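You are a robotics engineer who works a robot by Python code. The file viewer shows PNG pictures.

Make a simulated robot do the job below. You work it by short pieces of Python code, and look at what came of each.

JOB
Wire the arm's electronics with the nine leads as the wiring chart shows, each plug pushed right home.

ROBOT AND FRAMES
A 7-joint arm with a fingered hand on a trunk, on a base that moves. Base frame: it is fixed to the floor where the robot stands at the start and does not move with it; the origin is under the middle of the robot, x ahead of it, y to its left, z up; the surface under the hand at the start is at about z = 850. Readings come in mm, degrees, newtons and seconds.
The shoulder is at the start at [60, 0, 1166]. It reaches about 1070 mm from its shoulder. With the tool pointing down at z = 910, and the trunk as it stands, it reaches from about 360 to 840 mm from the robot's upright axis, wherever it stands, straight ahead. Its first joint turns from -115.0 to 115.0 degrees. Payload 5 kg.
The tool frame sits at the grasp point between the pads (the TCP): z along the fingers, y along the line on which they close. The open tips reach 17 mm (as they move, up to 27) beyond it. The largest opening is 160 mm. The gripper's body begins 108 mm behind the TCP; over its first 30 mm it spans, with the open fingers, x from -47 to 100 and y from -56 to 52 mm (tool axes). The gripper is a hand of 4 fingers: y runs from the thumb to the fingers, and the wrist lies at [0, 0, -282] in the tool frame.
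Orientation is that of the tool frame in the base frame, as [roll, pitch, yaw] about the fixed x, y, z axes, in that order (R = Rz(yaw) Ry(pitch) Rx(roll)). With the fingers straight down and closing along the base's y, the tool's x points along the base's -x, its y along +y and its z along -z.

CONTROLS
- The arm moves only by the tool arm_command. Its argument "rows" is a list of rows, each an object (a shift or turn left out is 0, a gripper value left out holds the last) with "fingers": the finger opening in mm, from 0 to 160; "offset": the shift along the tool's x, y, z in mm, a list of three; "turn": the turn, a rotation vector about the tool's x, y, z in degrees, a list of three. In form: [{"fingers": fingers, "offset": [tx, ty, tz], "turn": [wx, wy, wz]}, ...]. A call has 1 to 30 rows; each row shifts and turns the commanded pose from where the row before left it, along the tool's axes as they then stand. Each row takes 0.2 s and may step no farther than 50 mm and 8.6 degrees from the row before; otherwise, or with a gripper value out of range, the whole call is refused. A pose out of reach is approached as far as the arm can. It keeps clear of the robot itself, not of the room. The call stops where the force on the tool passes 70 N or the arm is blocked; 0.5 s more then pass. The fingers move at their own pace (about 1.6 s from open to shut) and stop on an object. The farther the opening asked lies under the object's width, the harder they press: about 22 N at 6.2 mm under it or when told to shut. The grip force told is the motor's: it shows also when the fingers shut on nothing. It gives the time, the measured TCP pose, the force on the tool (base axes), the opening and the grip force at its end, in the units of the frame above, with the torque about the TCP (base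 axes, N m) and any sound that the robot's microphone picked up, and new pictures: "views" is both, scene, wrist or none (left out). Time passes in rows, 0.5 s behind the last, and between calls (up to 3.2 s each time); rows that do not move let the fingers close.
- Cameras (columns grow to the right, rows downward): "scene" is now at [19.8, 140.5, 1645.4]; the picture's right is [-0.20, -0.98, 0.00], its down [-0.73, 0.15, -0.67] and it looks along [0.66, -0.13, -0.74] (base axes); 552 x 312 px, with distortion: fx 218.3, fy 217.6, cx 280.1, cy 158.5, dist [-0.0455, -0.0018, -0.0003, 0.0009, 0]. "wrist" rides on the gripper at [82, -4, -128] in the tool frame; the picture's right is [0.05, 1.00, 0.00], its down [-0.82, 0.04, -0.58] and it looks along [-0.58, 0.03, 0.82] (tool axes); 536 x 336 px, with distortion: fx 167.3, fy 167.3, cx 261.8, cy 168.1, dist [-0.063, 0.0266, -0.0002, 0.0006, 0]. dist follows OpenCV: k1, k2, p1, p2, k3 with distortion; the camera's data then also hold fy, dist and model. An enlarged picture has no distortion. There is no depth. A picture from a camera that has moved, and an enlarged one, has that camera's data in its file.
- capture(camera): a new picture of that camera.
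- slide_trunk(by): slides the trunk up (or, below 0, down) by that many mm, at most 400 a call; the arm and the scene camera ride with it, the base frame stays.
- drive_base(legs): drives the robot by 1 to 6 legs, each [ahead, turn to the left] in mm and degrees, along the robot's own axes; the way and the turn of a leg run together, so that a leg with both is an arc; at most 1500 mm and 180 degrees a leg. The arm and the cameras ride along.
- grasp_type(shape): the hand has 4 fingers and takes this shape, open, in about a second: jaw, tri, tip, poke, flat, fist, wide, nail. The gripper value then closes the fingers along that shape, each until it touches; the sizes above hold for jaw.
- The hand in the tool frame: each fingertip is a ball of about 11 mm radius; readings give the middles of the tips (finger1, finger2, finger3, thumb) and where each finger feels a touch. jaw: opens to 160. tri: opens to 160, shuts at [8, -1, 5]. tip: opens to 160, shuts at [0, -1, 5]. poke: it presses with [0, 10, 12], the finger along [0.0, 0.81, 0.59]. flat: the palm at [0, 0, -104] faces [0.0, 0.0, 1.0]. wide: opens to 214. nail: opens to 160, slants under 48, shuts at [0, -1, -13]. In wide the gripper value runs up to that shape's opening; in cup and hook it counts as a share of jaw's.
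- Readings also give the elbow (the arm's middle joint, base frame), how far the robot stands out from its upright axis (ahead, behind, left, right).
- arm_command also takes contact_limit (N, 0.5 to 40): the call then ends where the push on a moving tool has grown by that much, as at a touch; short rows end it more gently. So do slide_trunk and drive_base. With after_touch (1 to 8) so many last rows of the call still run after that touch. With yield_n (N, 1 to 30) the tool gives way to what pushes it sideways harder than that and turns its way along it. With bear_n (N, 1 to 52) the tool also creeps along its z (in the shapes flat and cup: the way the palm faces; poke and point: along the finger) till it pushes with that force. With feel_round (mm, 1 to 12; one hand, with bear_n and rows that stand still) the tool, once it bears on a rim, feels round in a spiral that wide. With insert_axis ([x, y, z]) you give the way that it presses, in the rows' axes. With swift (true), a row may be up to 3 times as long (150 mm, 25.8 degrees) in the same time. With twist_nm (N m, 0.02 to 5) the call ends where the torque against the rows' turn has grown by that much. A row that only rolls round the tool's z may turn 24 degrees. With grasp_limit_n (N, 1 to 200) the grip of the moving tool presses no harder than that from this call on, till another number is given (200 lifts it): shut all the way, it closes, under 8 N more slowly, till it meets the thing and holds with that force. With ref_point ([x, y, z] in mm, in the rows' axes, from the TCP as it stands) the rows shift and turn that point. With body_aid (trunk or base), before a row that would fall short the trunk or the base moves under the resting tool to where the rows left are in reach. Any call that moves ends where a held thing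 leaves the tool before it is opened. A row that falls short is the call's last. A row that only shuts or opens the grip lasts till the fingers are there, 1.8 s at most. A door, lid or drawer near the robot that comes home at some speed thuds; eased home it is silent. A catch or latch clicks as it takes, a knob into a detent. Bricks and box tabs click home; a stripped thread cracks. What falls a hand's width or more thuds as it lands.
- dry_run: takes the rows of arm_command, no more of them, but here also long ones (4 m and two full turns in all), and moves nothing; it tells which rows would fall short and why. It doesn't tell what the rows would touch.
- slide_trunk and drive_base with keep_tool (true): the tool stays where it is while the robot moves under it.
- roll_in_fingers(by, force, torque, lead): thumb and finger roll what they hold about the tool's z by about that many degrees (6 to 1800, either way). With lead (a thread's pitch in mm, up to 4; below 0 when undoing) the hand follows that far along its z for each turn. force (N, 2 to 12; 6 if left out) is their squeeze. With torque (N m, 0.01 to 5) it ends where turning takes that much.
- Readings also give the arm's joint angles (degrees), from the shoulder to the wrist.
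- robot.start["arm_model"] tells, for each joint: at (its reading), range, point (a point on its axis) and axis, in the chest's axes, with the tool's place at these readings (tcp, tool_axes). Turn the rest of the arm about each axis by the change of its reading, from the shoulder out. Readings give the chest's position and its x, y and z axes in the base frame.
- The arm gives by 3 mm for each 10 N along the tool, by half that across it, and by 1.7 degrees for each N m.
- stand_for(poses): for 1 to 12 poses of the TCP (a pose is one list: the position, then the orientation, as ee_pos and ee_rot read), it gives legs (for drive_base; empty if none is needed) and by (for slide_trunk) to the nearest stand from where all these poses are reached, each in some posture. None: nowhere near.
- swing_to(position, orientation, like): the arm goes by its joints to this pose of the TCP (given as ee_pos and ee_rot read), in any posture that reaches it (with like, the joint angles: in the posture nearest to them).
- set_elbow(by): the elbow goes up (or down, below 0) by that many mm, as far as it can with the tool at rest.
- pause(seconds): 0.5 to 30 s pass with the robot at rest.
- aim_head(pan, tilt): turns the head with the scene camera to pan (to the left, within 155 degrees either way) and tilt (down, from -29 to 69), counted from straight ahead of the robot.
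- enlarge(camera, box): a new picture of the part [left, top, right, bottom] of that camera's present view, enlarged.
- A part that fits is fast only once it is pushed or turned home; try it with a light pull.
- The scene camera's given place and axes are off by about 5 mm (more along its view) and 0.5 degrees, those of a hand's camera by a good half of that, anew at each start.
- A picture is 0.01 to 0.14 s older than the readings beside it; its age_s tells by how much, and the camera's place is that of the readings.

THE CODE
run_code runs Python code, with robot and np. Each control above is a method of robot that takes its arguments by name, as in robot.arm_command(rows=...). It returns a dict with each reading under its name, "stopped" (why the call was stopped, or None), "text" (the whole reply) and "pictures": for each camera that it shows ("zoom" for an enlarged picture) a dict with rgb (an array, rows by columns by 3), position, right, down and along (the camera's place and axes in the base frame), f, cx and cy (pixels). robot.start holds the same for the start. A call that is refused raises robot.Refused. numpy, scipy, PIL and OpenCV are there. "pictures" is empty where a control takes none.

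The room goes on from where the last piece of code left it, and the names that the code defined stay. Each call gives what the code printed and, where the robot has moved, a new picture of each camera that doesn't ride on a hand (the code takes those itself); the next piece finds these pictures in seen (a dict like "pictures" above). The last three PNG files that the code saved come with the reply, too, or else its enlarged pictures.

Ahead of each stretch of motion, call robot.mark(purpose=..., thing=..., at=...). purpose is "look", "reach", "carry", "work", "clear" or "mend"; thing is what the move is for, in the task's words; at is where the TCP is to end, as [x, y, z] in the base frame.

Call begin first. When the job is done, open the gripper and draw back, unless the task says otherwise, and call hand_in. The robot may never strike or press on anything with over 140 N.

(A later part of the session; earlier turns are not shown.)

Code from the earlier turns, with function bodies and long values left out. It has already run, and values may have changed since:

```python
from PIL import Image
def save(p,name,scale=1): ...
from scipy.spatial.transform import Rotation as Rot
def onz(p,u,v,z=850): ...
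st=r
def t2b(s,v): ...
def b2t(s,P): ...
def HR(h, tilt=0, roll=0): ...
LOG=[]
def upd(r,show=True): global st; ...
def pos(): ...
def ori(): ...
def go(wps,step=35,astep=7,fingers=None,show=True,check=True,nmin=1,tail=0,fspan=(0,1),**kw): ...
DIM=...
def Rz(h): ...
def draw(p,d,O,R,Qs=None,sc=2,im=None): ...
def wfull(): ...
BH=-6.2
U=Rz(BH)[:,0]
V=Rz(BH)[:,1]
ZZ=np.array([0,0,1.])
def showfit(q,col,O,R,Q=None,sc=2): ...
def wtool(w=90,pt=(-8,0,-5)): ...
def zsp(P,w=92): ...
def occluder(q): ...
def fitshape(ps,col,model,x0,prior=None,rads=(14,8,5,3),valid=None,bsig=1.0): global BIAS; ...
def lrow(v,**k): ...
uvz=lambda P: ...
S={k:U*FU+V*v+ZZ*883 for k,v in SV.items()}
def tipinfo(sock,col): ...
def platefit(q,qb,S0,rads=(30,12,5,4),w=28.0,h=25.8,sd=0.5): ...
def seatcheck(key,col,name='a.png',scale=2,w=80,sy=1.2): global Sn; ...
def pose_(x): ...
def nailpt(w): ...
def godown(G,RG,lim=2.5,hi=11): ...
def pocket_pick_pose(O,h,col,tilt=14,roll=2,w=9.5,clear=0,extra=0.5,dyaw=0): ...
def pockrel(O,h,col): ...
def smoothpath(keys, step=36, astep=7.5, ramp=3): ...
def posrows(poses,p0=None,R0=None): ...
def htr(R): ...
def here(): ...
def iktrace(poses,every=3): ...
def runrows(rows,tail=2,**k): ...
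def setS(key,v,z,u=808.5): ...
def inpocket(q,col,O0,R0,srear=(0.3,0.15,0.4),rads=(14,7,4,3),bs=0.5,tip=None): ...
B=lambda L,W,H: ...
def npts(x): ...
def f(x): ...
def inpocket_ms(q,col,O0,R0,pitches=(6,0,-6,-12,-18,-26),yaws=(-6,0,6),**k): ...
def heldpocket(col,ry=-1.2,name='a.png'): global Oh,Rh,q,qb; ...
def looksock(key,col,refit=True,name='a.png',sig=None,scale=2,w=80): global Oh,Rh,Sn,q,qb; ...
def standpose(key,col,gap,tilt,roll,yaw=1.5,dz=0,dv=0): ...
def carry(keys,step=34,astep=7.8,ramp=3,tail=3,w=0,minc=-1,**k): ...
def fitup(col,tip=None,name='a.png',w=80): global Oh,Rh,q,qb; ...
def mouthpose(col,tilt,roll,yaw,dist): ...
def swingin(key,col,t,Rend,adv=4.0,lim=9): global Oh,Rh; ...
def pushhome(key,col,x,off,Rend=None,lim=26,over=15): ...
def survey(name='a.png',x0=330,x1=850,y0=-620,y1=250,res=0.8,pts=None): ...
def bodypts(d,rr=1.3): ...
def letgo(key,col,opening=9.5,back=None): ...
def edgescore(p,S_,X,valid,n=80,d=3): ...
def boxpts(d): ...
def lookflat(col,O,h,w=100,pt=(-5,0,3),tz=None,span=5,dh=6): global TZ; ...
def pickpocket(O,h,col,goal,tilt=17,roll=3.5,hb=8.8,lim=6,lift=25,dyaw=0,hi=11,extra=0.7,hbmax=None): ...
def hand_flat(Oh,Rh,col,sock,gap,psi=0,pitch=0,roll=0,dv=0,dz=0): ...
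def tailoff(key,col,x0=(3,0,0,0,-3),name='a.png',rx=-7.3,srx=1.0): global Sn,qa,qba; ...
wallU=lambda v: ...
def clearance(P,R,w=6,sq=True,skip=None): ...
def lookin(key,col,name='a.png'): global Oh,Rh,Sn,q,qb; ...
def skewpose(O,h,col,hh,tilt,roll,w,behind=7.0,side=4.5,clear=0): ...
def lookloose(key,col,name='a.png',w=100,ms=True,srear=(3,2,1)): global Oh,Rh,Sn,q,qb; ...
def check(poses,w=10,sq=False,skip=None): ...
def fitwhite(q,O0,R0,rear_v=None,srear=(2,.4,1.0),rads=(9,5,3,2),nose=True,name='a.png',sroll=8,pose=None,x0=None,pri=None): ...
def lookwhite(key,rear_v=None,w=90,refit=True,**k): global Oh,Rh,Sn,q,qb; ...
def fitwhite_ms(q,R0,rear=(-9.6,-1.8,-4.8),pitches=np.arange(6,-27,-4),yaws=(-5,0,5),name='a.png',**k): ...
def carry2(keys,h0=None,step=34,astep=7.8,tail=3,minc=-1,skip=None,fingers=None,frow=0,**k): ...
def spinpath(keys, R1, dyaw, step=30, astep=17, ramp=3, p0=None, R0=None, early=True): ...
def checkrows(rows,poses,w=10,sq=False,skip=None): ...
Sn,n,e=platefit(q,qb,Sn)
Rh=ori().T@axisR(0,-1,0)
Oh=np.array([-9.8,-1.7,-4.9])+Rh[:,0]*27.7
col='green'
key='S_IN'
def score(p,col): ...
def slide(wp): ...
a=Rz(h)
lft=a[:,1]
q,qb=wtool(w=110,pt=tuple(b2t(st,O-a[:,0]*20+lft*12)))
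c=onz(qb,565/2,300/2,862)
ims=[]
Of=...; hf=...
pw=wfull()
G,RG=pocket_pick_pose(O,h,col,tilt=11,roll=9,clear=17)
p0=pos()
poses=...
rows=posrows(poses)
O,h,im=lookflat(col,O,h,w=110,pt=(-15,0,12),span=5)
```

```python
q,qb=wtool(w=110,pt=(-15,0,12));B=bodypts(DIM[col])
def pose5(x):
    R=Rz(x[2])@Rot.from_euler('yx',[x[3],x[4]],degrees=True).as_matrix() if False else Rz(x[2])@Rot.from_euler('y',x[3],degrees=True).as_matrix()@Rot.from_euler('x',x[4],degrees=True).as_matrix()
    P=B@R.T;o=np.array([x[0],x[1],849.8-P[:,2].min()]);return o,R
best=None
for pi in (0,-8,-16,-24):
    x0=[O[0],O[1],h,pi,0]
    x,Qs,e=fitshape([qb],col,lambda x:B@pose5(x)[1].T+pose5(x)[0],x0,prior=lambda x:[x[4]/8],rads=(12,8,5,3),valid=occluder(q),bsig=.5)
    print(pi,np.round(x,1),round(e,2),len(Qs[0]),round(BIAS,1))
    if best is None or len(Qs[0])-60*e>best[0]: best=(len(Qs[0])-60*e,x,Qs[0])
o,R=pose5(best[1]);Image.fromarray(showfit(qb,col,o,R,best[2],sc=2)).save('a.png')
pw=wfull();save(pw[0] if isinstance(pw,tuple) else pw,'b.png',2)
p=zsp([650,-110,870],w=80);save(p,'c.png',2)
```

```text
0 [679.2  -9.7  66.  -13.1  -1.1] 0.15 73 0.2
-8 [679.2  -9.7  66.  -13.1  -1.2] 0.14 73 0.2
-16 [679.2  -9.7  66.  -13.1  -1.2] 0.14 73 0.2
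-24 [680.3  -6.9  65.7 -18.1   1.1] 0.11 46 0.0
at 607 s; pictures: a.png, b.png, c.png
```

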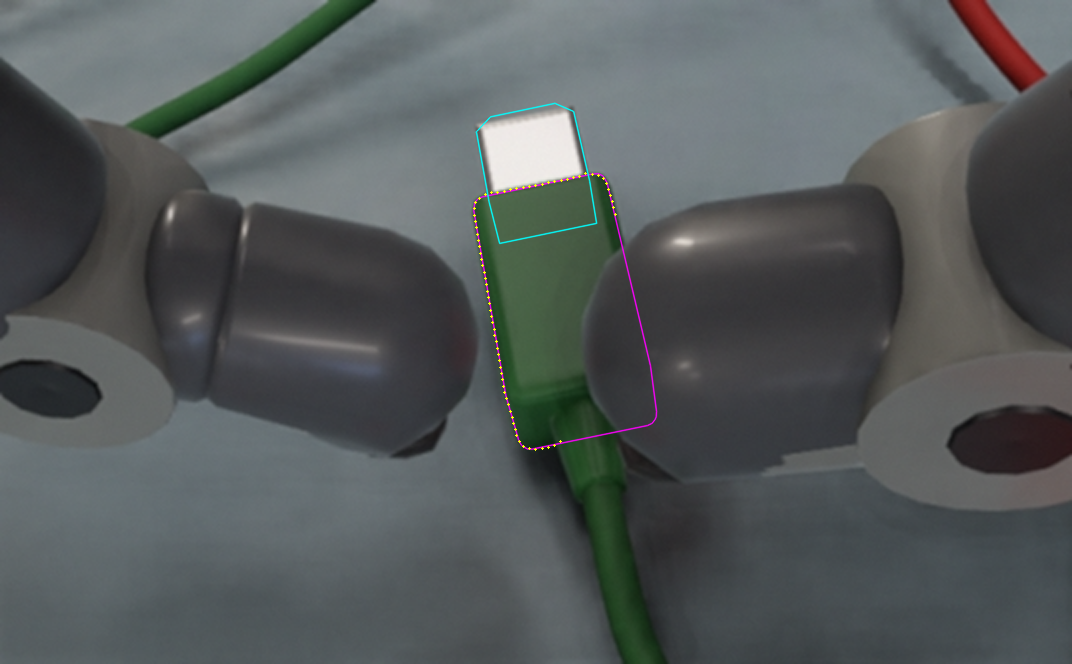

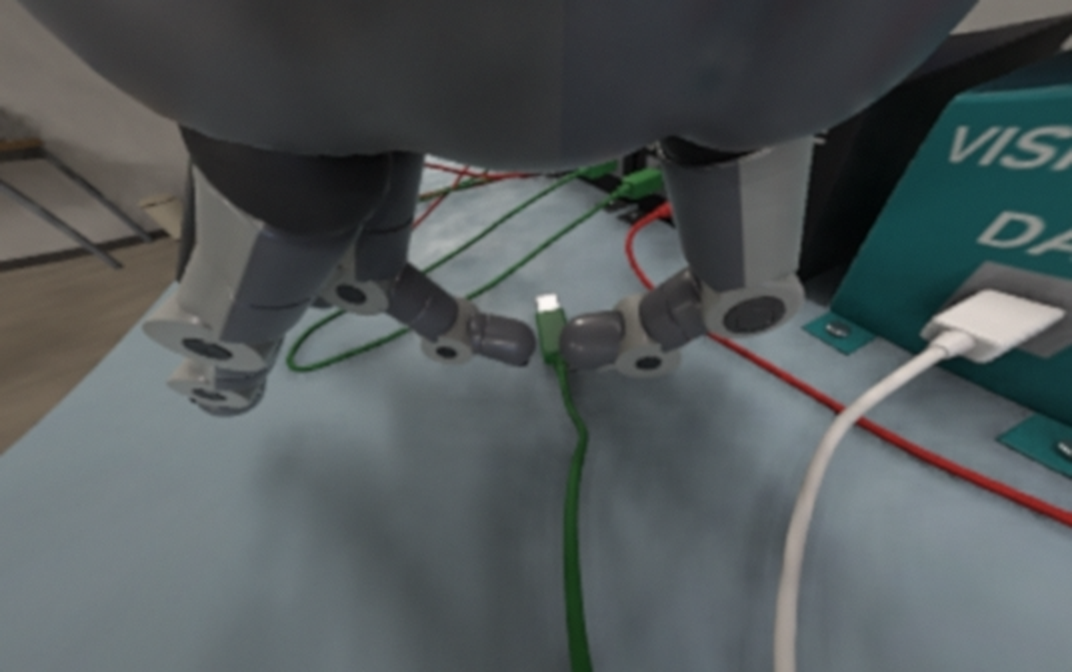

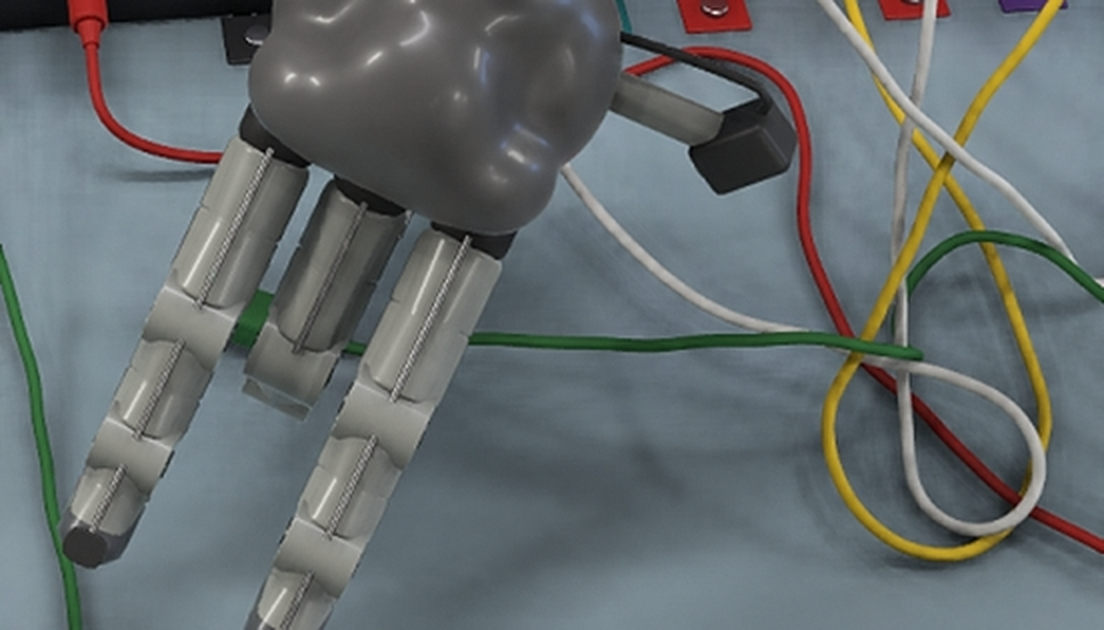

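```python
x5=best[1];o,R=pose5(x5);h=x5[2];O=o-R[:,0]*27.5+Rz(h)[:,0]*27.5
G,RG=pocket_pick_pose(O,h,col,tilt=4,roll=6.5,extra=1.6)
r=godown(G,RG,hi=12)
q,qb=wtool(w=100,pt=(-12,0,0))
x5,Qs,e=fitshape([qb],col,lambda x:B@pose5(x)[1].T+pose5(x)[0],x5,prior=lambda x:[x[4]/8],rads=(14,8,5,3),valid=occluder(q),bsig=.5);print(x5.round(1),e,len(Qs[0]))
o,R=pose5(x5);Image.fromarray(showfit(qb,col,o,R,Qs[0],sc=2)).save('a.png');h=x5[2];O=o-R[:,0]*27.5+Rz(h)[:,0]*27.5;print(pockrel(O,h,col))
```

```text
| t=609.4 ee_pos=[663.0, -42.0, 848.9] ee_rot=[173.2, 4.0, -114.7] contact_force=[-1.1, -0.4, 0.6] moment=[-0.03, -0.02, -0.04] gripper_width=9.3 finger_force=0.1 fingertips=[[29.9, 123.0, -15.9], [-0.5, 15.4, -11.8], [-29.5, 119.6, -9.5], [-0.3, -16.9, -14.1]] joint angles=[54.3, 62.4, 61.6, 108.2, -77.1, 66.4, -138.5]
    {'stopped': "stopped in row 5: the force on the tool changed by as much as was asked; the commanded pose now lies on the row's line, as far along as the tool got", 'touch': [None, None, None, [0.7, -17.7, -1.4]], "joints allow a turn about the tool's z of": [360.0, -30.0], 'stopped in row 5': "the force on the tool changed by as much as was asked; the commanded pose now lies on the row's line, as far along as the tool got"}
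[None, None, None, array([678.8, -50. , 848.1])]
[679.  -12.4  67.8 -12.3   2.6] 0.13916050726796986 77
[-8.8 -0.7  7.1]
at 609 s; pictures: scene, a.png
```

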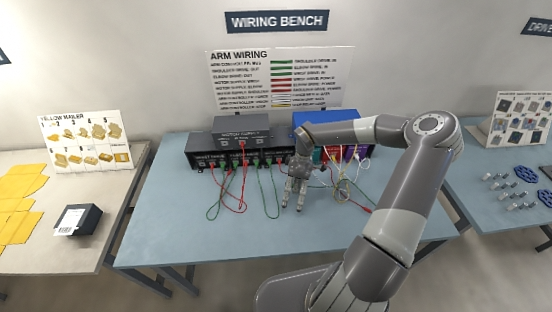

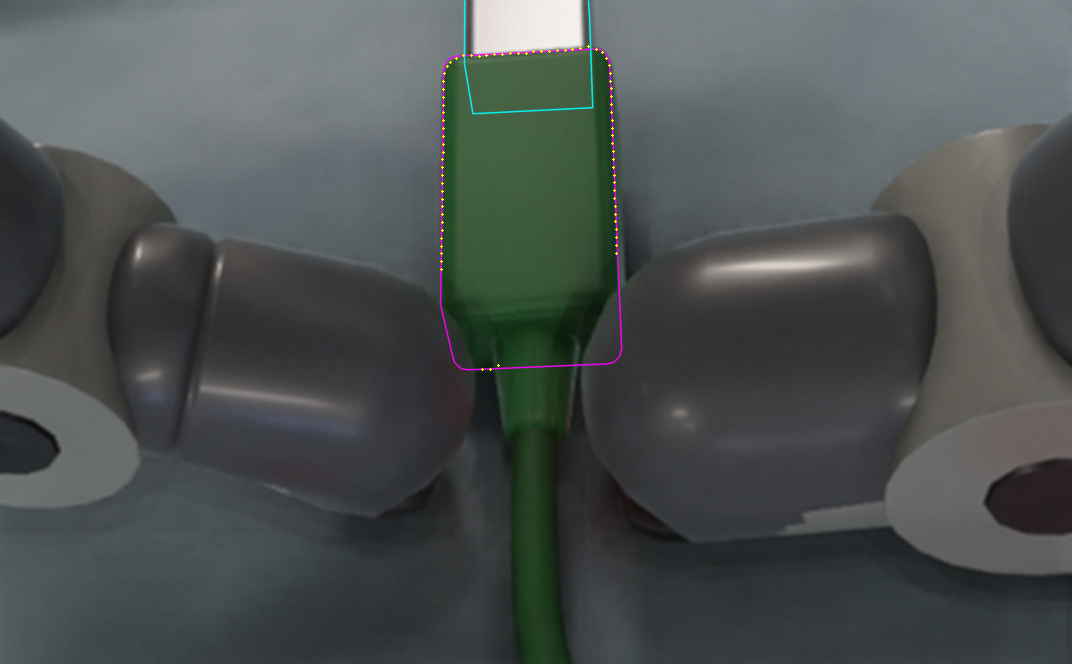

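```python
rl=pockrel(O,h,col);a=Rz(h)
upd(robot.arm_command(rows=[lrow(a[:,0]*(-1.3)-a[:,1]*(rl[1]+0.3)-ZZ*0.3),dict(fingers=0)],grasp_limit_n=5))
robot.mark(purpose='carry',thing='green plug to SHOULDER DRIVE IN',at=[float(v) for v in S[key]-U*50])
go([(pos()+ZZ*25,None)],step=9,check=False,tail=1)
def fitgreen(R0=None,rear=(-10.5,-1.8,-5.),pitches=(24,-20),yaws=(-9,9),name='a.png',w=100,pt=(-32,-2,-8),srear=(.6,.3,.5),new=True):
    global q,qb,Oh,Rh
    if new: q,qb=wtool(w=w,pt=pt)
    L=27.5;R0=HR(0,-2,-3).T@np.eye(3) if R0 is None else R0
    Oh,Rh,x,Q,e=inpocket_ms(q,'green',np.array(rear)+R0[:,0]*L,R0,pitches=pitches,yaws=yaws,srear=srear,bs=0.3)
    ax=ori()@Rh;print('rear',(Oh-Rh[:,0]*L).round(1),x.round(1),round(e,2),round(BIAS,1),len(Q),'level tilt %.1f roll %.1f pitch %.1f'%(np.degrees(np.arcsin(Rh[2,0])),np.degrees(np.arcsin(ax[2,1])),-np.degrees(np.arcsin(ax[2,0]))))
    im=showfit(q,'green',Oh,Rh,Q,sc=2);Image.fromarray(im).save(name);return im
im=fitgreen(HR(0,-2,5).T);save(q,'b.png',2)
```

```text
| t=610.4 ee_pos=[661.9, -44.5, 851.6] ee_rot=[173.2, 4.0, -114.7] contact_force=[0.6, 0.1, -0.1] moment=[0.01, 0.02, -0.01] gripper_width=0.0 finger_force=4.4 fingertips=[[29.9, 123.0, -15.9], [0.8, 9.0, -11.2], [-29.5, 119.6, -9.5], [0.3, -12.0, -13.0]] joint angles=[54.6, 62.3, 61.7, 108.4, -77.0, 66.3, -138.5]
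    {'touch': [None, [-3.6, 1.0, -5.2], None, [-3.9, -3.2, -3.7]], "joints allow a turn about the tool's z of": [360.0, -30.0]}
| t=611.6 ee_pos=[661.4, -43.8, 875.0] ee_rot=[173.2, 4.0, -114.7] contact_force=[-0.1, -0.4, -0.1] moment=[0.01, 0.01, 0.01] gripper_width=0.0 finger_force=5.1 fingertips=[[29.9, 103.6, 1.2], [0.8, 7.3, -11.4], [-30.4, 101.9, 2.2], [0.2, -12.1, -13.7]] joint angles=[55.6, 59.9, 63.6, 108.7, -75.0, 68.1, -140.2]
    {'touch': [None, [-4.3, 0.2, -4.3], None, [-3.6, -4.6, -4.2]], "joints allow a turn about the tool's z of": [360.0, -30.0]}
rear [-10.5  -1.   -5. ] [ 0.1  0.8  0.  -0.4 -6.4  4.2] 0.12 0.0 70 level tilt -8.0 roll 1.5 pitch -12.6
at 612 s; pictures: scene, a.png, b.png
```

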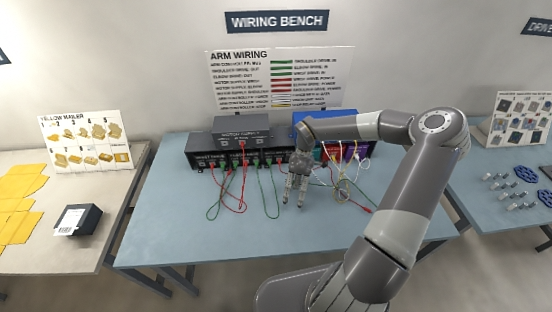

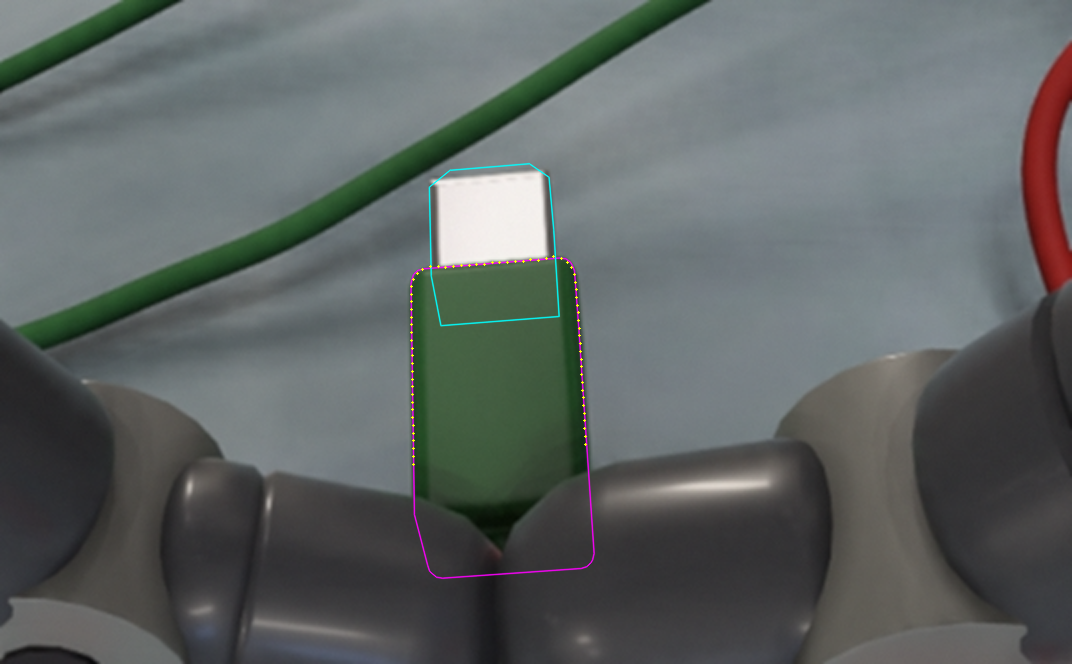

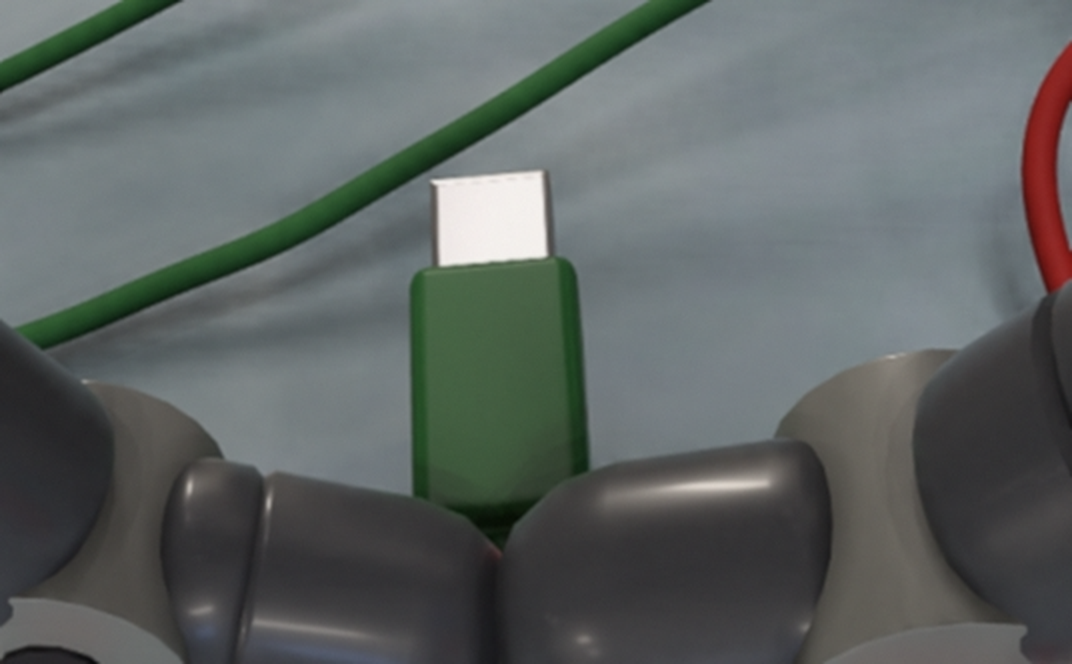

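```python
R1=HR(BH-2,3,10.5);P1=Sn+ZZ*1.0-U*24-R1@(Oh+Rh[:,0]*14.2);print(P1,uvz(P1),clearance(P1,R1,w=0,sq='now'));p0=pos()
keys=[(p0+np.array([10,2,8]),45,4,8),(P1-U*28+ZZ*6,2,3,10.5),(P1,BH-2,3,10.5)]
poses=smoothpath([here()]+keys,step=14,astep=7);rows,ok=check(poses,w=0,sq='now')
r=runrows(rows,tail=2,grasp_limit_n=2.5)
im=fitgreen(Rh,rear=Oh-Rh[:,0]*27.5,pitches=(14,-10),yaws=(-10.5,6),pt=tuple(Oh-Rh[:,0]*0),srear=(.3,.3,.3))
Sn,n,e=platefit(q,qb,Sn);print(uvz(Sn),n,e);t=tipinfo(Sn,col);save(q,'b.png',2)
```

```text
[733.04 -35.26 872.19] [732.6  44.1 872.2] {'F-:S_OUT': -5.2}
14 every row is in reach {'F-:S_OUT': -5.2}
| t=615.0 ee_pos=[733.6, -33.5, 873.5] ee_rot=[169.8, 3.4, 171.6] contact_force=[0.4, 0.1, 0.0] moment=[0.0, 0.0, 0.03] gripper_width=0.0 finger_force=2.2 fingertips=[[30.1, 111.8, -4.9], [0.8, 7.3, -11.4], [-29.9, 112.0, -5.2], [0.4, -12.1, -12.9]] joint angles=[51.1, 58.7, 58.4, 103.4, -68.6, 55.0, -66.5]
    {'mean force': [0.18, -0.17, -0.32], 'touch': [None, [-4.2, 0.8, -4.6], None, [-4.0, -4.4, -4.2]], "joints allow a turn about the tool's z of": [350.0, -100.0]}
rear [-10.3  -1.1  -4.8] [-0.3 -0.1 -0.1  0.3 -0.3 -0.2] 0.25 0.1 71 level tilt -8.4 roll 5.2 pitch -12.4
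[805.7  42.9 884.4] 49 0.12380433811213035
tip u,v,z [-22.8   0.3   1.4] yaw,pitch,roll [  0.7 -12.4   5.2] F [0.4 0.1 0. ]
at 615 s; pictures: scene, a.png, b.png
```

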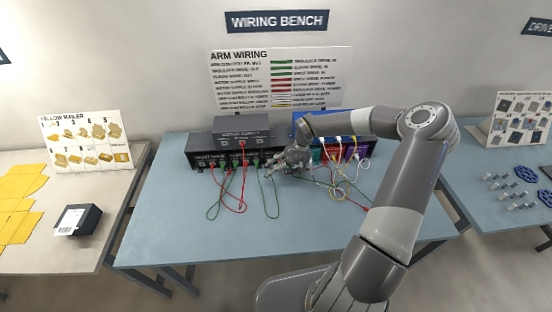

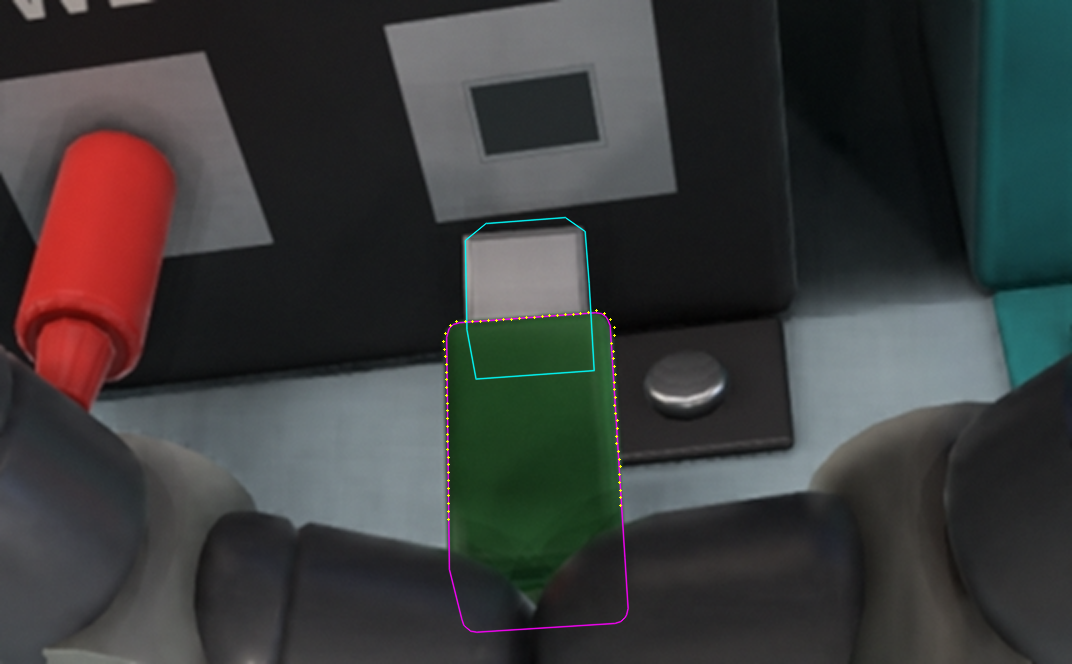

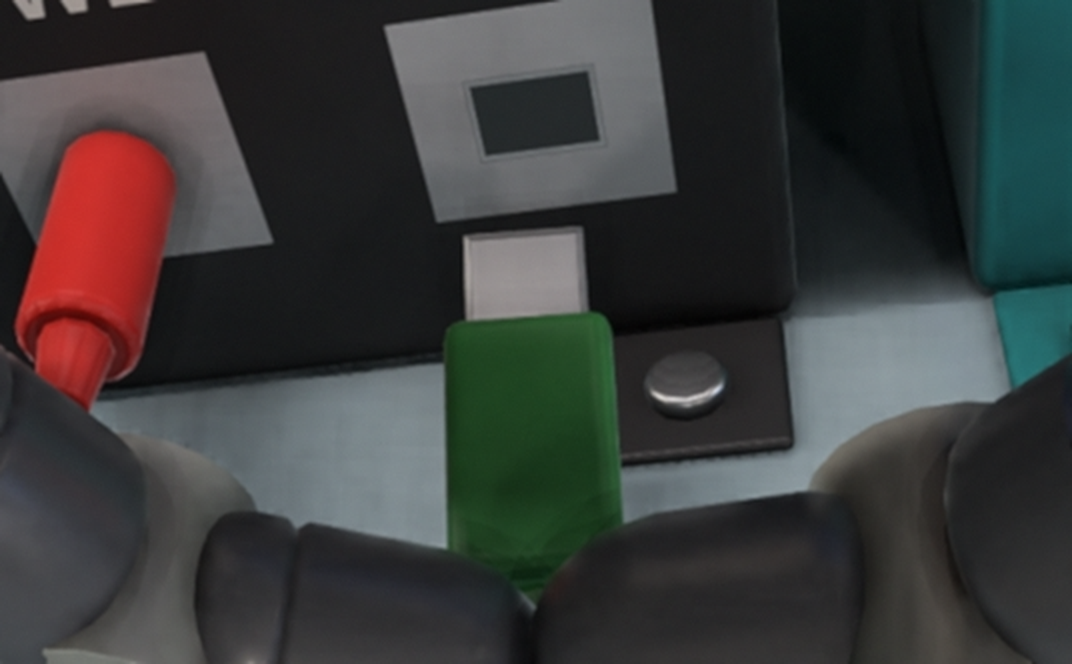

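```python
DIM['green'].update(n=11.9,taper=0.6,cham=0.4);S[key]=Sn.copy()
ry=(Sn-qb['position']);ry/=np.linalg.norm(ry);print('ray',uvz(ry*10))
P1,R1=hand_flat(Oh,Rh,col,Sn,5,psi=1.5,pitch=-10,roll=3.6,dz=3.3);print(P1,np.round(htr(R1),1),clearance(P1,R1,w=0,sq='now'),clearance(P1+U*6-ZZ*4.2,R1,w=0,sq='now'))
r=go([(P1,R1)],step=3.5,astep=1.5,tail=2,contact_limit=4)
im=fitgreen(Rh,rear=Oh-Rh[:,0]*27.5,pitches=(4,-4),yaws=(-1.5,1.5),pt=tuple(Oh+Rh[:,0]*1),srear=(.3,.3,.3),w=95)
Sn,n,e=platefit(q,qb,Sn);print(uvz(Sn),n,e);t=tipinfo(Sn,col);save(q,'b.png',2)
```

```text
ray [ 8.2  1.1 -5.6]
[752.13 -37.48 875.99] [-7.8  1.1  8.4] {'F-:S_OUT': -0.2} {'F-:S_OUT': -3.3, 'palm:box': 5.4}
| t=617.0 ee_pos=[750.7, -40.3, 876.7] ee_rot=[171.6, 1.1, 171.8] contact_force=[-0.3, 0.0, 0.2] moment=[0.06, -0.02, 0.02] gripper_width=0.0 finger_force=2.6 fingertips=[[30.1, 111.8, -4.9], [0.8, 7.3, -11.4], [-29.9, 112.0, -5.2], [0.4, -12.1, -12.9]] joint angles=[47.4, 59.6, 57.1, 97.2, -67.7, 61.0, -71.0]
    {'mean force': [-0.35, -0.09, 0.11], 'touch': [None, [-4.0, 1.3, -4.3], [-30.3, 106.1, 2.8], [-4.7, -3.7, -3.9]], "joints allow a turn about the tool's z of": [360.0, -100.0]}
rear [-9.9 -1.1 -4.7] [-0.3 -0.  -0.   0.5 -1.1 -0.2] 0.28 0.3 70 level tilt -9.5 roll 4.0 pitch -11.3
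[807.1  42.7 885. ] 61 0.08869077939210876
tip u,v,z [-5.7 -2.3  4.8] yaw,pitch,roll [  1.  -11.3   4. ] F [-0.3 -0.   0.2]
at 617 s; pictures: scene, a.png, b.png
```

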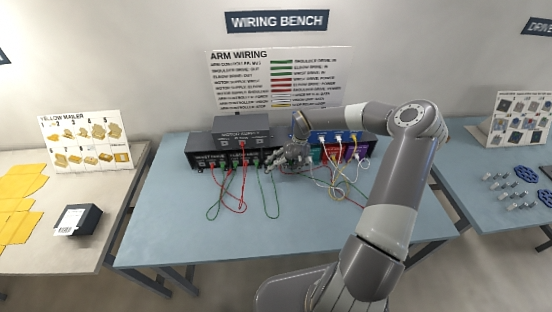

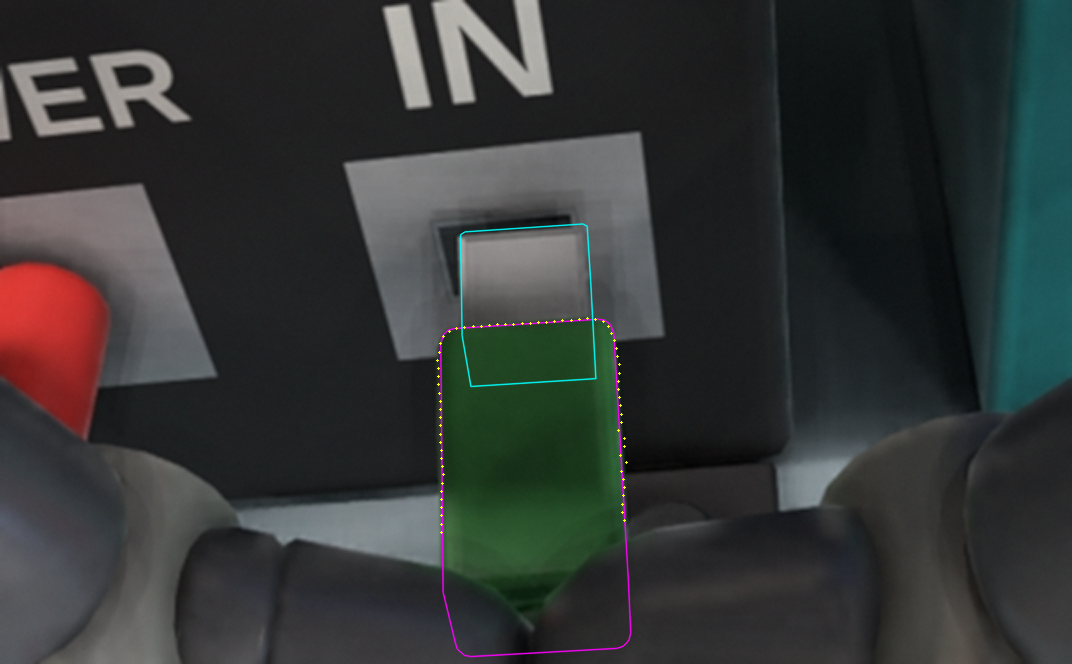

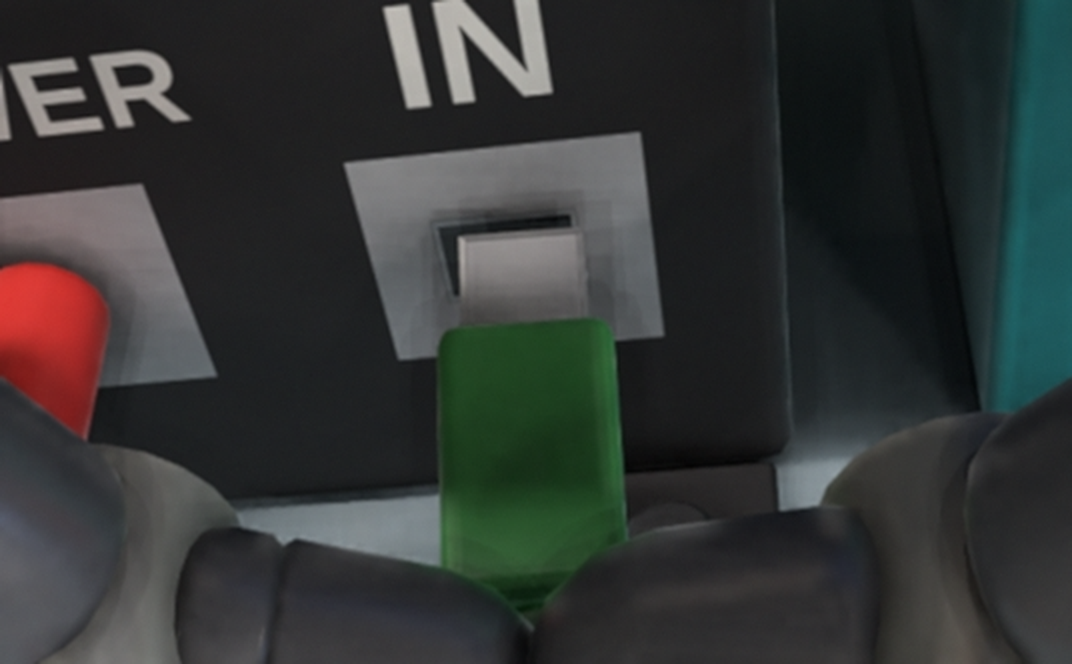

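```python
import inspect
print(here(),st['contact_force'],st.get('opening'),st.keys())
print(Oh,Rh)
q,qb=wtool(w=110,pt=(-32,-2,-8))
Image.fromarray(qb['rgb']).save('a.png')
```

```text
(array([753.14, -39.73, 877.28]), np.float64(-7.988887975910958), np.float64(1.3029506674122617), np.float64(8.344872055652193)) [-0.3, 0.0, 0.2] None dict_keys(['stopped', 'text', 't', 'ee_pos', 'ee_rot', 'contact_force', 'mean force', 'moment', 'gripper_width', 'finger_force', 'shape', 'fingertips', 'touch', 'joint angles', 'elbow', "joints allow a turn about the tool's z of", 'trunk travel left (down, up)', 'robot x, y, heading', 'stands out', 'chest position', 'chest axes', 'head pan, tilt', 'pictures'])
[-36.97   0.95  -9.29] [[-0.98  0.06  0.17]
 [ 0.08  1.    0.06]
 [-0.17  0.07 -0.98]]
at 617 s; pictures: a.png
```

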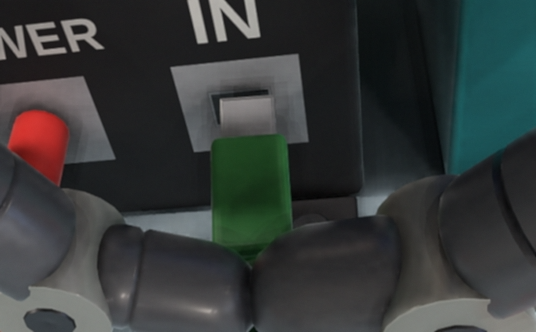

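```python
tipinfo(Sn,col)
print(LOG[-1]['t'],LOG[-1]['ee_pos'],LOG[-2]['ee_pos'],LOG[-3]['ee_pos'])
rear=Oh-Rh[:,0]*27.5;print(rear)
im=fitgreen(Rh,rear=rear,pitches=(4,-4),yaws=(-3,3),name='a.png',w=100)
t=tipinfo(Sn,col)
c,n,e=platefit(q,qb,Sn);print(uvz(c),n,e)
print(st['fingertips'],st['touch'],st['gripper_width'])
```

```text
tip u,v,z [-5.7 -2.3  4.8] yaw,pitch,roll [  1.  -11.3   4. ] F [-0.3 -0.   0.2]
617.0 [750.7, -40.3, 876.7] [733.6, -33.5, 873.5] [661.4, -43.8, 875.0]
[-9.93 -1.14 -4.75]
rear [-9.6 -1.2 -4.4] [-0.4 -0.  -0.2 -2.2 -3.1 -0.2] 0.31 0.0 70 level tilt -12.6 roll 1.9 pitch -14.4
tip u,v,z [-6.5 -2.7  6.5] yaw,pitch,roll [  0.5 -14.4   1.9] F [-0.3 -0.   0.2]
[807.1  42.7 885.1] 61 0.051295218785732274
[[30.1, 111.8, -4.9], [0.8, 7.3, -11.4], [-29.9, 112.0, -5.2], [0.4, -12.1, -12.9]] [None, [-4.0, 1.3, -4.3], [-30.3, 106.1, 2.8], [-4.7, -3.7, -3.9]] 0.0
at 617 s; pictures: a.png
```

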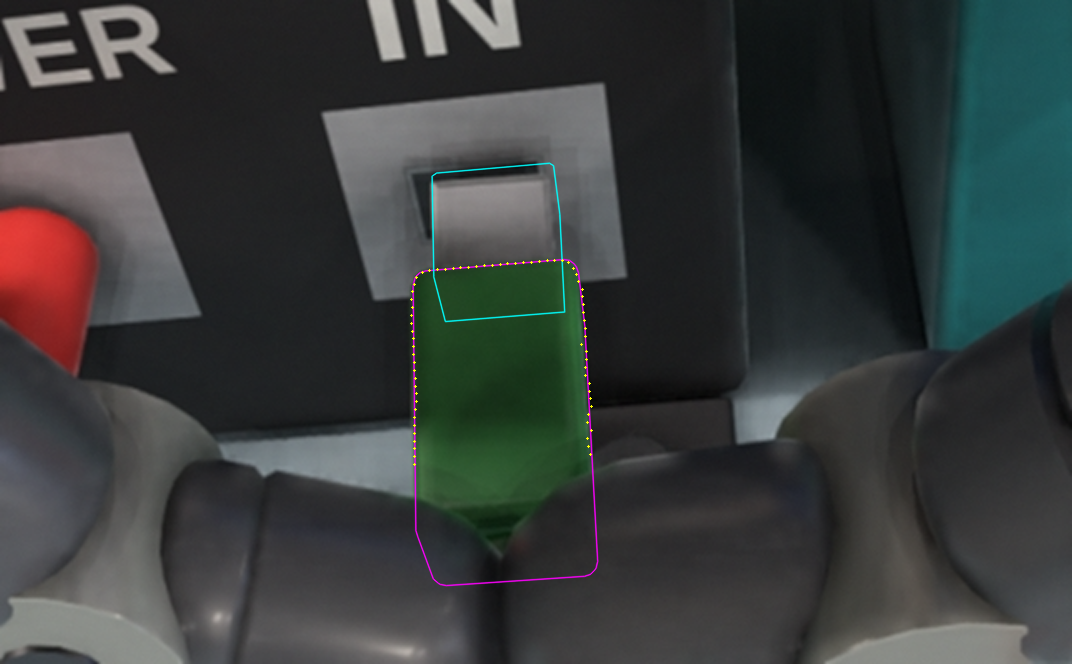

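```python
Oh=np.array([-36.97,0.95,-9.29]);Rh=np.array([[-0.98,0.06,0.17],[0.08,1.,0.06],[-0.17,0.07,-0.98]]);Rh=Rot.from_matrix(Rh).as_matrix()
tipinfo(Sn,col)
goal=pos()+U*7+V*2.3-ZZ*5.6
print(clearance(goal,ori(),0,sq='now'))
robot.mark(purpose='work',thing='green plug into SHOULDER IN',at=[float(v) for v in goal+U*11])
r=go([(goal,None)],step=3,check=False,contact_limit=4)
tipinfo(Sn,col)
q,qb=wtool(w=100,pt=(-32,-2,-8))
Image.fromarray(np.hstack([qb['rgb'],draw(q,DIM[col],Oh,Rh,sc=1)])).save('a.png')
```

```text
tip u,v,z [-5.7 -2.3  4.8] yaw,pitch,roll [  1.  -11.5   4.2] F [-0.3 -0.   0.2]
{'F-:box': 4.4, 'F-:S_OUT': -3.4, 'F-n:box': 4.8, 'palm:box': 3.8}
| t=618.3 ee_pos=[758.2, -35.5, 871.3] ee_rot=[171.6, 1.1, 171.9] contact_force=[-2.7, 0.1, 0.8] moment=[0.03, -0.02, 0.01] gripper_width=0.0 finger_force=2.2 fingertips=[[30.1, 111.8, -4.9], [0.8, 7.3, -11.4], [-30.1, 113.1, -6.6], [0.4, -12.1, -12.9]] joint angles=[46.2, 60.5, 56.5, 95.7, -67.7, 61.1, -71.2]
    {'touch': [None, [-2.6, 0.8, -4.1], [-31.5, 102.3, -2.6], [-5.2, -4.4, -5.0]], "joints allow a turn about the tool's z of": [360.0, -100.0]}
tip u,v,z [-1.1  2.5 -1.3] yaw,pitch,roll [  1.  -11.3   4.2] F [-2.7 -0.2  0.8]
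at 618 s; pictures: scene, a.png
```

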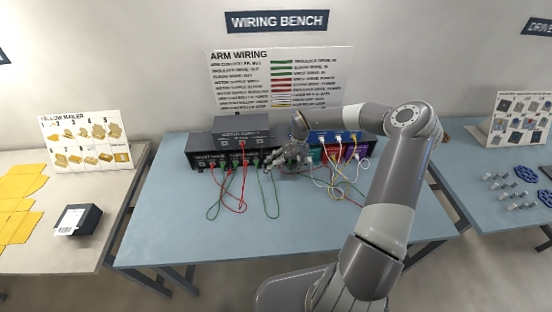

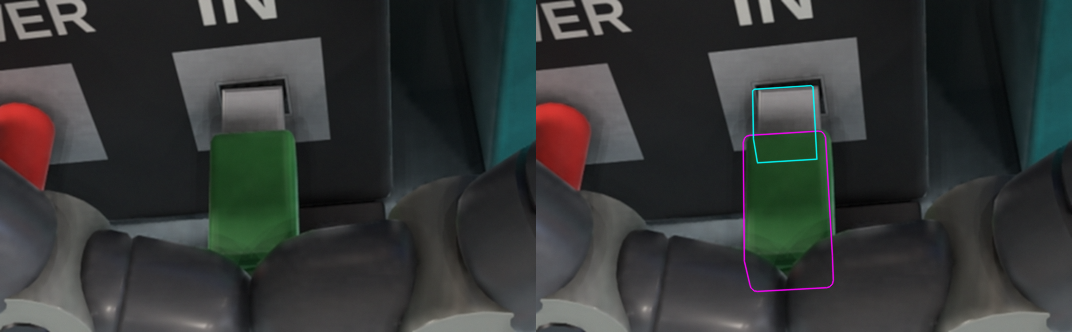

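```python
print(here());tipinfo(Sn,col)
c,n,e=platefit(q,qb,Sn);print(uvz(c),n,e)
q2,qb2=wtool(w=50,pt=(-42,0,-10));Image.fromarray(qb2['rgb']).resize((1072,672),Image.LANCZOS).save('a.png')
print(here())
```

```text
(array([759.21, -37.48, 872.46]), np.float64(-7.937368703593987), np.float64(1.1750260945136264), np.float64(8.531383986599476))
tip u,v,z [ 0.1  0.6 -0.1] yaw,pitch,roll [  1.  -11.4   4.4] F [-2.7 -0.2  0.8]
[807.   41.8 885.2] 61 0.06011507392080931
(array([759.21, -37.48, 872.46]), np.float64(-7.937368703593987), np.float64(1.1750260945136264), np.float64(8.531383986599476))
at 618 s; pictures: a.png
```

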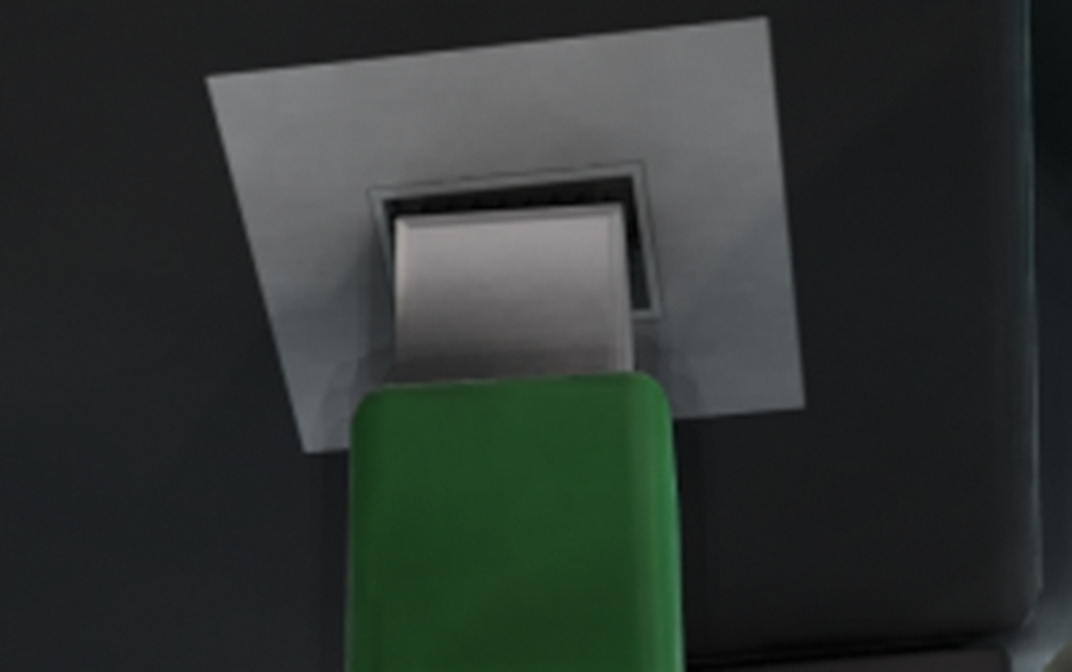

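```python
Sn=c.copy()
rt=np.array([-8,-1.5,-4.9]);P=t2b(st,rt)-Sn;print('pinch u,v,z',np.round([P@U,P@V,P[2]],1))
R1=HR(BH-1,7,8.4)
tgt=Sn+U*(P@U+3.0)+V*0.0+ZZ*(-1.0)
g1=tgt-R1@rt;print(g1-pos(),clearance(g1,R1,0,sq='now'))
r=go([(pos()+U*1.2+ZZ*0.8-V*.3,None),(g1,R1)],step=2.5,astep=2,check=False,contact_limit=7)
q,qb=wtool(w=100,pt=(-32,-2,-8));tipinfo(Sn,col)
Image.fromarray(np.hstack([qb['rgb'],draw(q,DIM[col],Oh,Rh,sc=1)])).save('a.png')
```

```text
pinch u,v,z [-40.4   0.5  -7.9]
[ 3.45 -0.84  6.14] {'F-:box': 4.3, 'F-n:box': 4.4}
| t=619.8 ee_pos=[761.8, -37.5, 877.0] ee_rot=[171.6, 6.4, 171.7] contact_force=[-3.2, 0.8, -0.8] moment=[0.0, 0.0, 0.04] gripper_width=0.0 finger_force=2.2 fingertips=[[30.1, 111.8, -4.9], [0.0, 9.0, -11.5], [-30.9, 112.6, -4.8], [0.4, -12.1, -12.9]] joint angles=[48.6, 58.9, 57.7, 100.7, -71.4, 54.5, -64.7]
    {'touch': [None, [-5.5, 1.8, -2.3], None, [-4.5, -3.8, -2.5]], "joints allow a turn about the tool's z of": [340.0, -110.0]}
tip u,v,z [0.9 1.1 9.2] yaw,pitch,roll [  1.  -16.7   3.8] F [-3.3  0.4 -0.8]
at 620 s; pictures: scene, a.png
```

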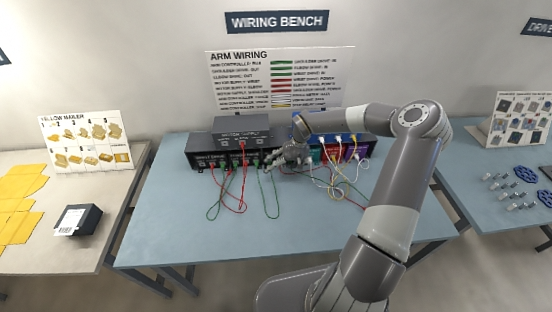

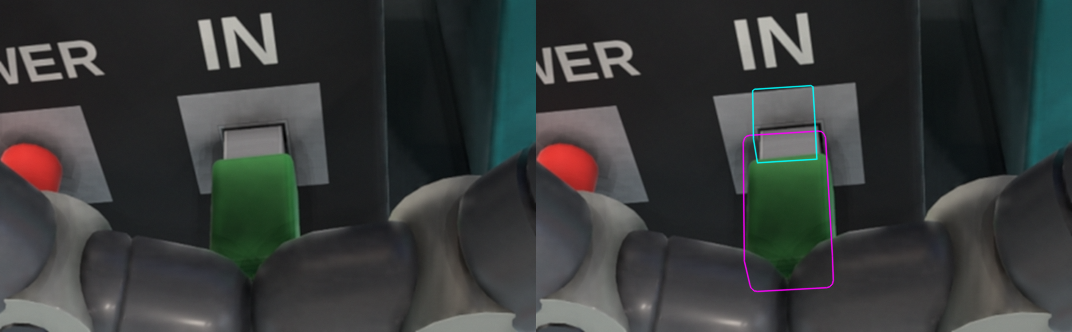

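```python
q2,qb2=wtool(w=60,pt=(-36,0,-6));Image.fromarray(qb2['rgb']).resize((1072,672),Image.LANCZOS).save('b.png')
im=fitgreen(Rh,rear=(-9.9,-1.2,-4.7),pitches=(24,0),yaws=(-3,3),name='a.png',w=100)
tipinfo(Sn,col)
```

```text
rear [-8.8 -1.9 -4.3] [-1.1 -0.6 -0.6 -5.9 13.7 -0.6] 0.51 0.2 60 level tilt 4.0 roll -1.7 pitch -3.0
tip u,v,z [ 1.4  0.8 -0.6] yaw,pitch,roll [ 1.4 -3.  -1.7] F [-3.3  0.4 -0.8]
at 620 s; pictures: b.png, a.png
```

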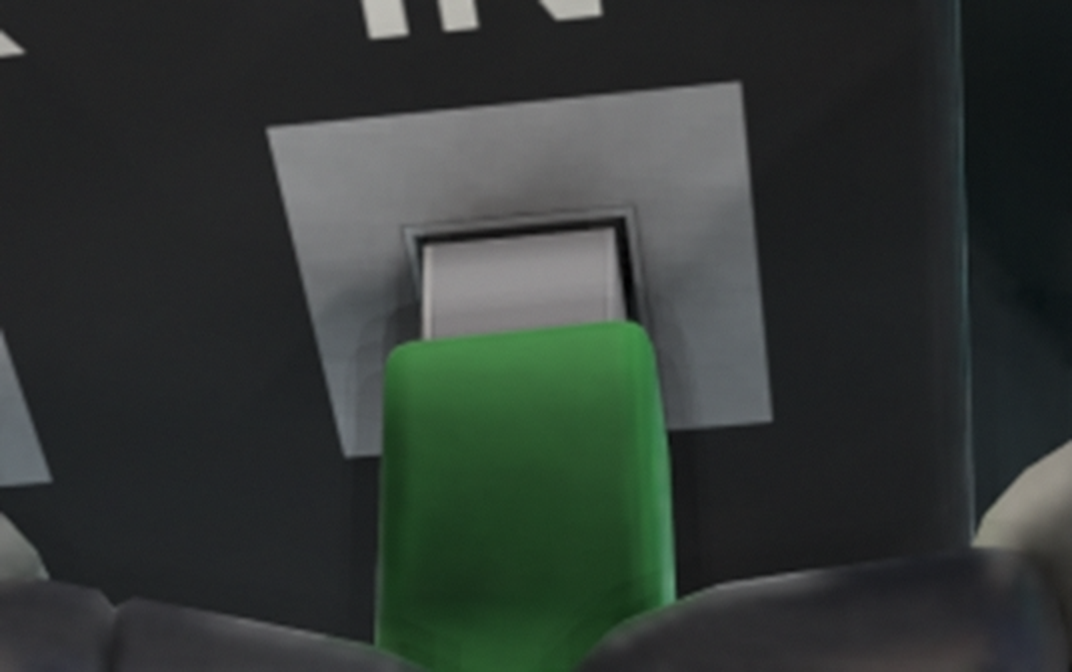

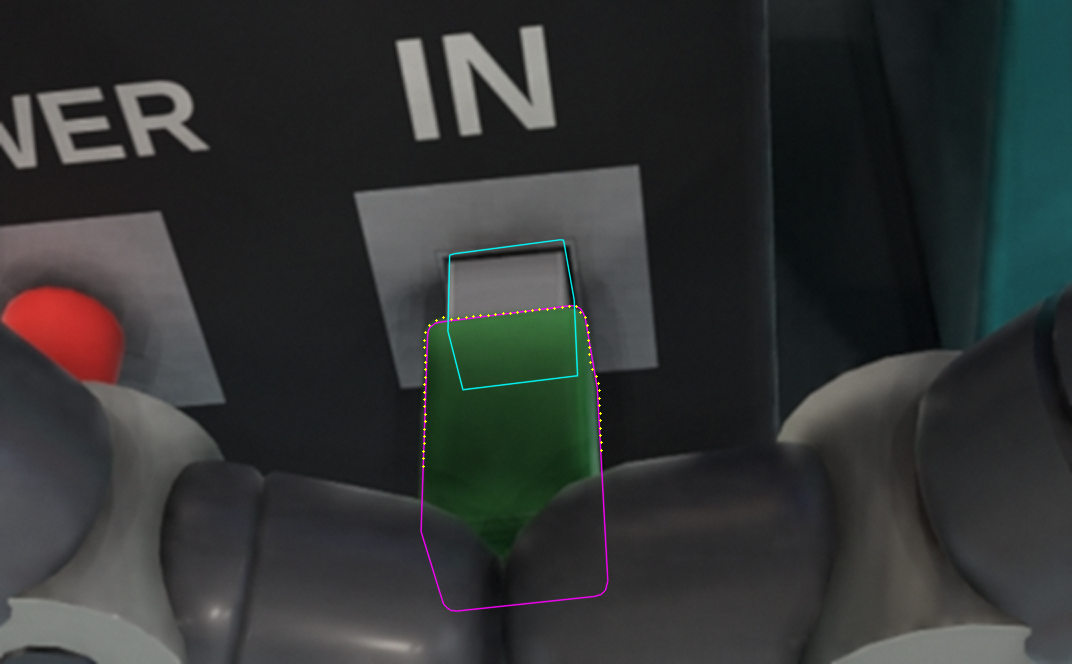

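```python
P=t2b(st,rt)-Sn;print('pinch u,v,z',np.round([P@U,P@V,P[2]],1))
for (u,psi,tl) in [(-36,1,10),(-33,2.5,13),(-29,3.5,15),(-25,3.5,17),(-22,3.5,18)]:
    R=HR(BH+psi,tl,8.4);g=Sn+U*u-ZZ*0.3-R@rt
    print(u,psi,tl,g.round(1),clearance(g,R,0,sq='now'))
```

```text
pinch u,v,z [-38.8   0.1  -2.1]
-36 1 10 [764.3 -38.7 878.9] {'F-:box': 6.0, 'F-n:box': 5.9}
-33 2.5 13 [767.5 -39.2 878.6] {}
-29 3.5 15 [771.7 -39.7 878.3] {'F-:box': 4.3, 'F-n:box': 4.4}
-25 3.5 17 [775.9 -40.1 878.1] {'F-:box': 0.5, 'F-n:box': 0.6}
-22 3.5 18 [779.  -40.4 878. ] {'F-:box': -2.3, 'F-n:box': -2.4}
at 620 s; pictures: none, as the robot has not moved
```

```python
wp=[]
for (u,psi,tl) in [(-36,1.5,11),(-32,3.5,15),(-28,4.5,17),(-21,4.5,19)]:
    R=HR(BH+psi,tl,8.4);wp.append((Sn+U*u-ZZ*0.4-R@rt,R))
r=go(wp,step=1.6,astep=1.6,check=False,contact_limit=18)
print(r.get('heard'),r['stopped'])
x=seatcheck(key,col,w=90,name='a.png')
```

```text
| t=622.7 ee_pos=[766.7, -38.8, 875.1] ee_rot=[171.2, 16.9, 175.1] contact_force=[-6.2, -1.0, 2.0] moment=[0.02, 0.0, -0.04] gripper_width=0.0 finger_force=2.3 fingertips=[[30.1, 111.8, -4.9], [0.0, 9.0, -11.5], [-30.9, 112.6, -4.8], [0.6, -12.8, -13.3]] joint angles=[51.6, 55.8, 56.3, 108.9, -78.5, 39.1, -54.5]
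    {'stopped': "stopped in row 12: the force on the tool changed by as much as was asked; the commanded pose now lies on the row's line, as far along as the tool got", 'touch': [None, [-3.3, 1.8, -4.4], None, [-6.8, -5.2, -5.6]], "joints allow a turn about the tool's z of": [340.0, -120.0], 'stopped in row 12': "the force on the tool changed by as much as was asked; the commanded pose now lies on the row's line, as far along as the tool got"}
None stopped in row 12: the force on the tool changed by as much as was asked; the commanded pose now lies on the row's line, as far along as the tool got
socket [807.5  43.6 884.2] 61 0.08
seat: gap 8.7 yaw 2.3 pitch -0.1 dv -0.4 roll -0.4 e 0.25 49
at 623 s; pictures: scene, a.png
```

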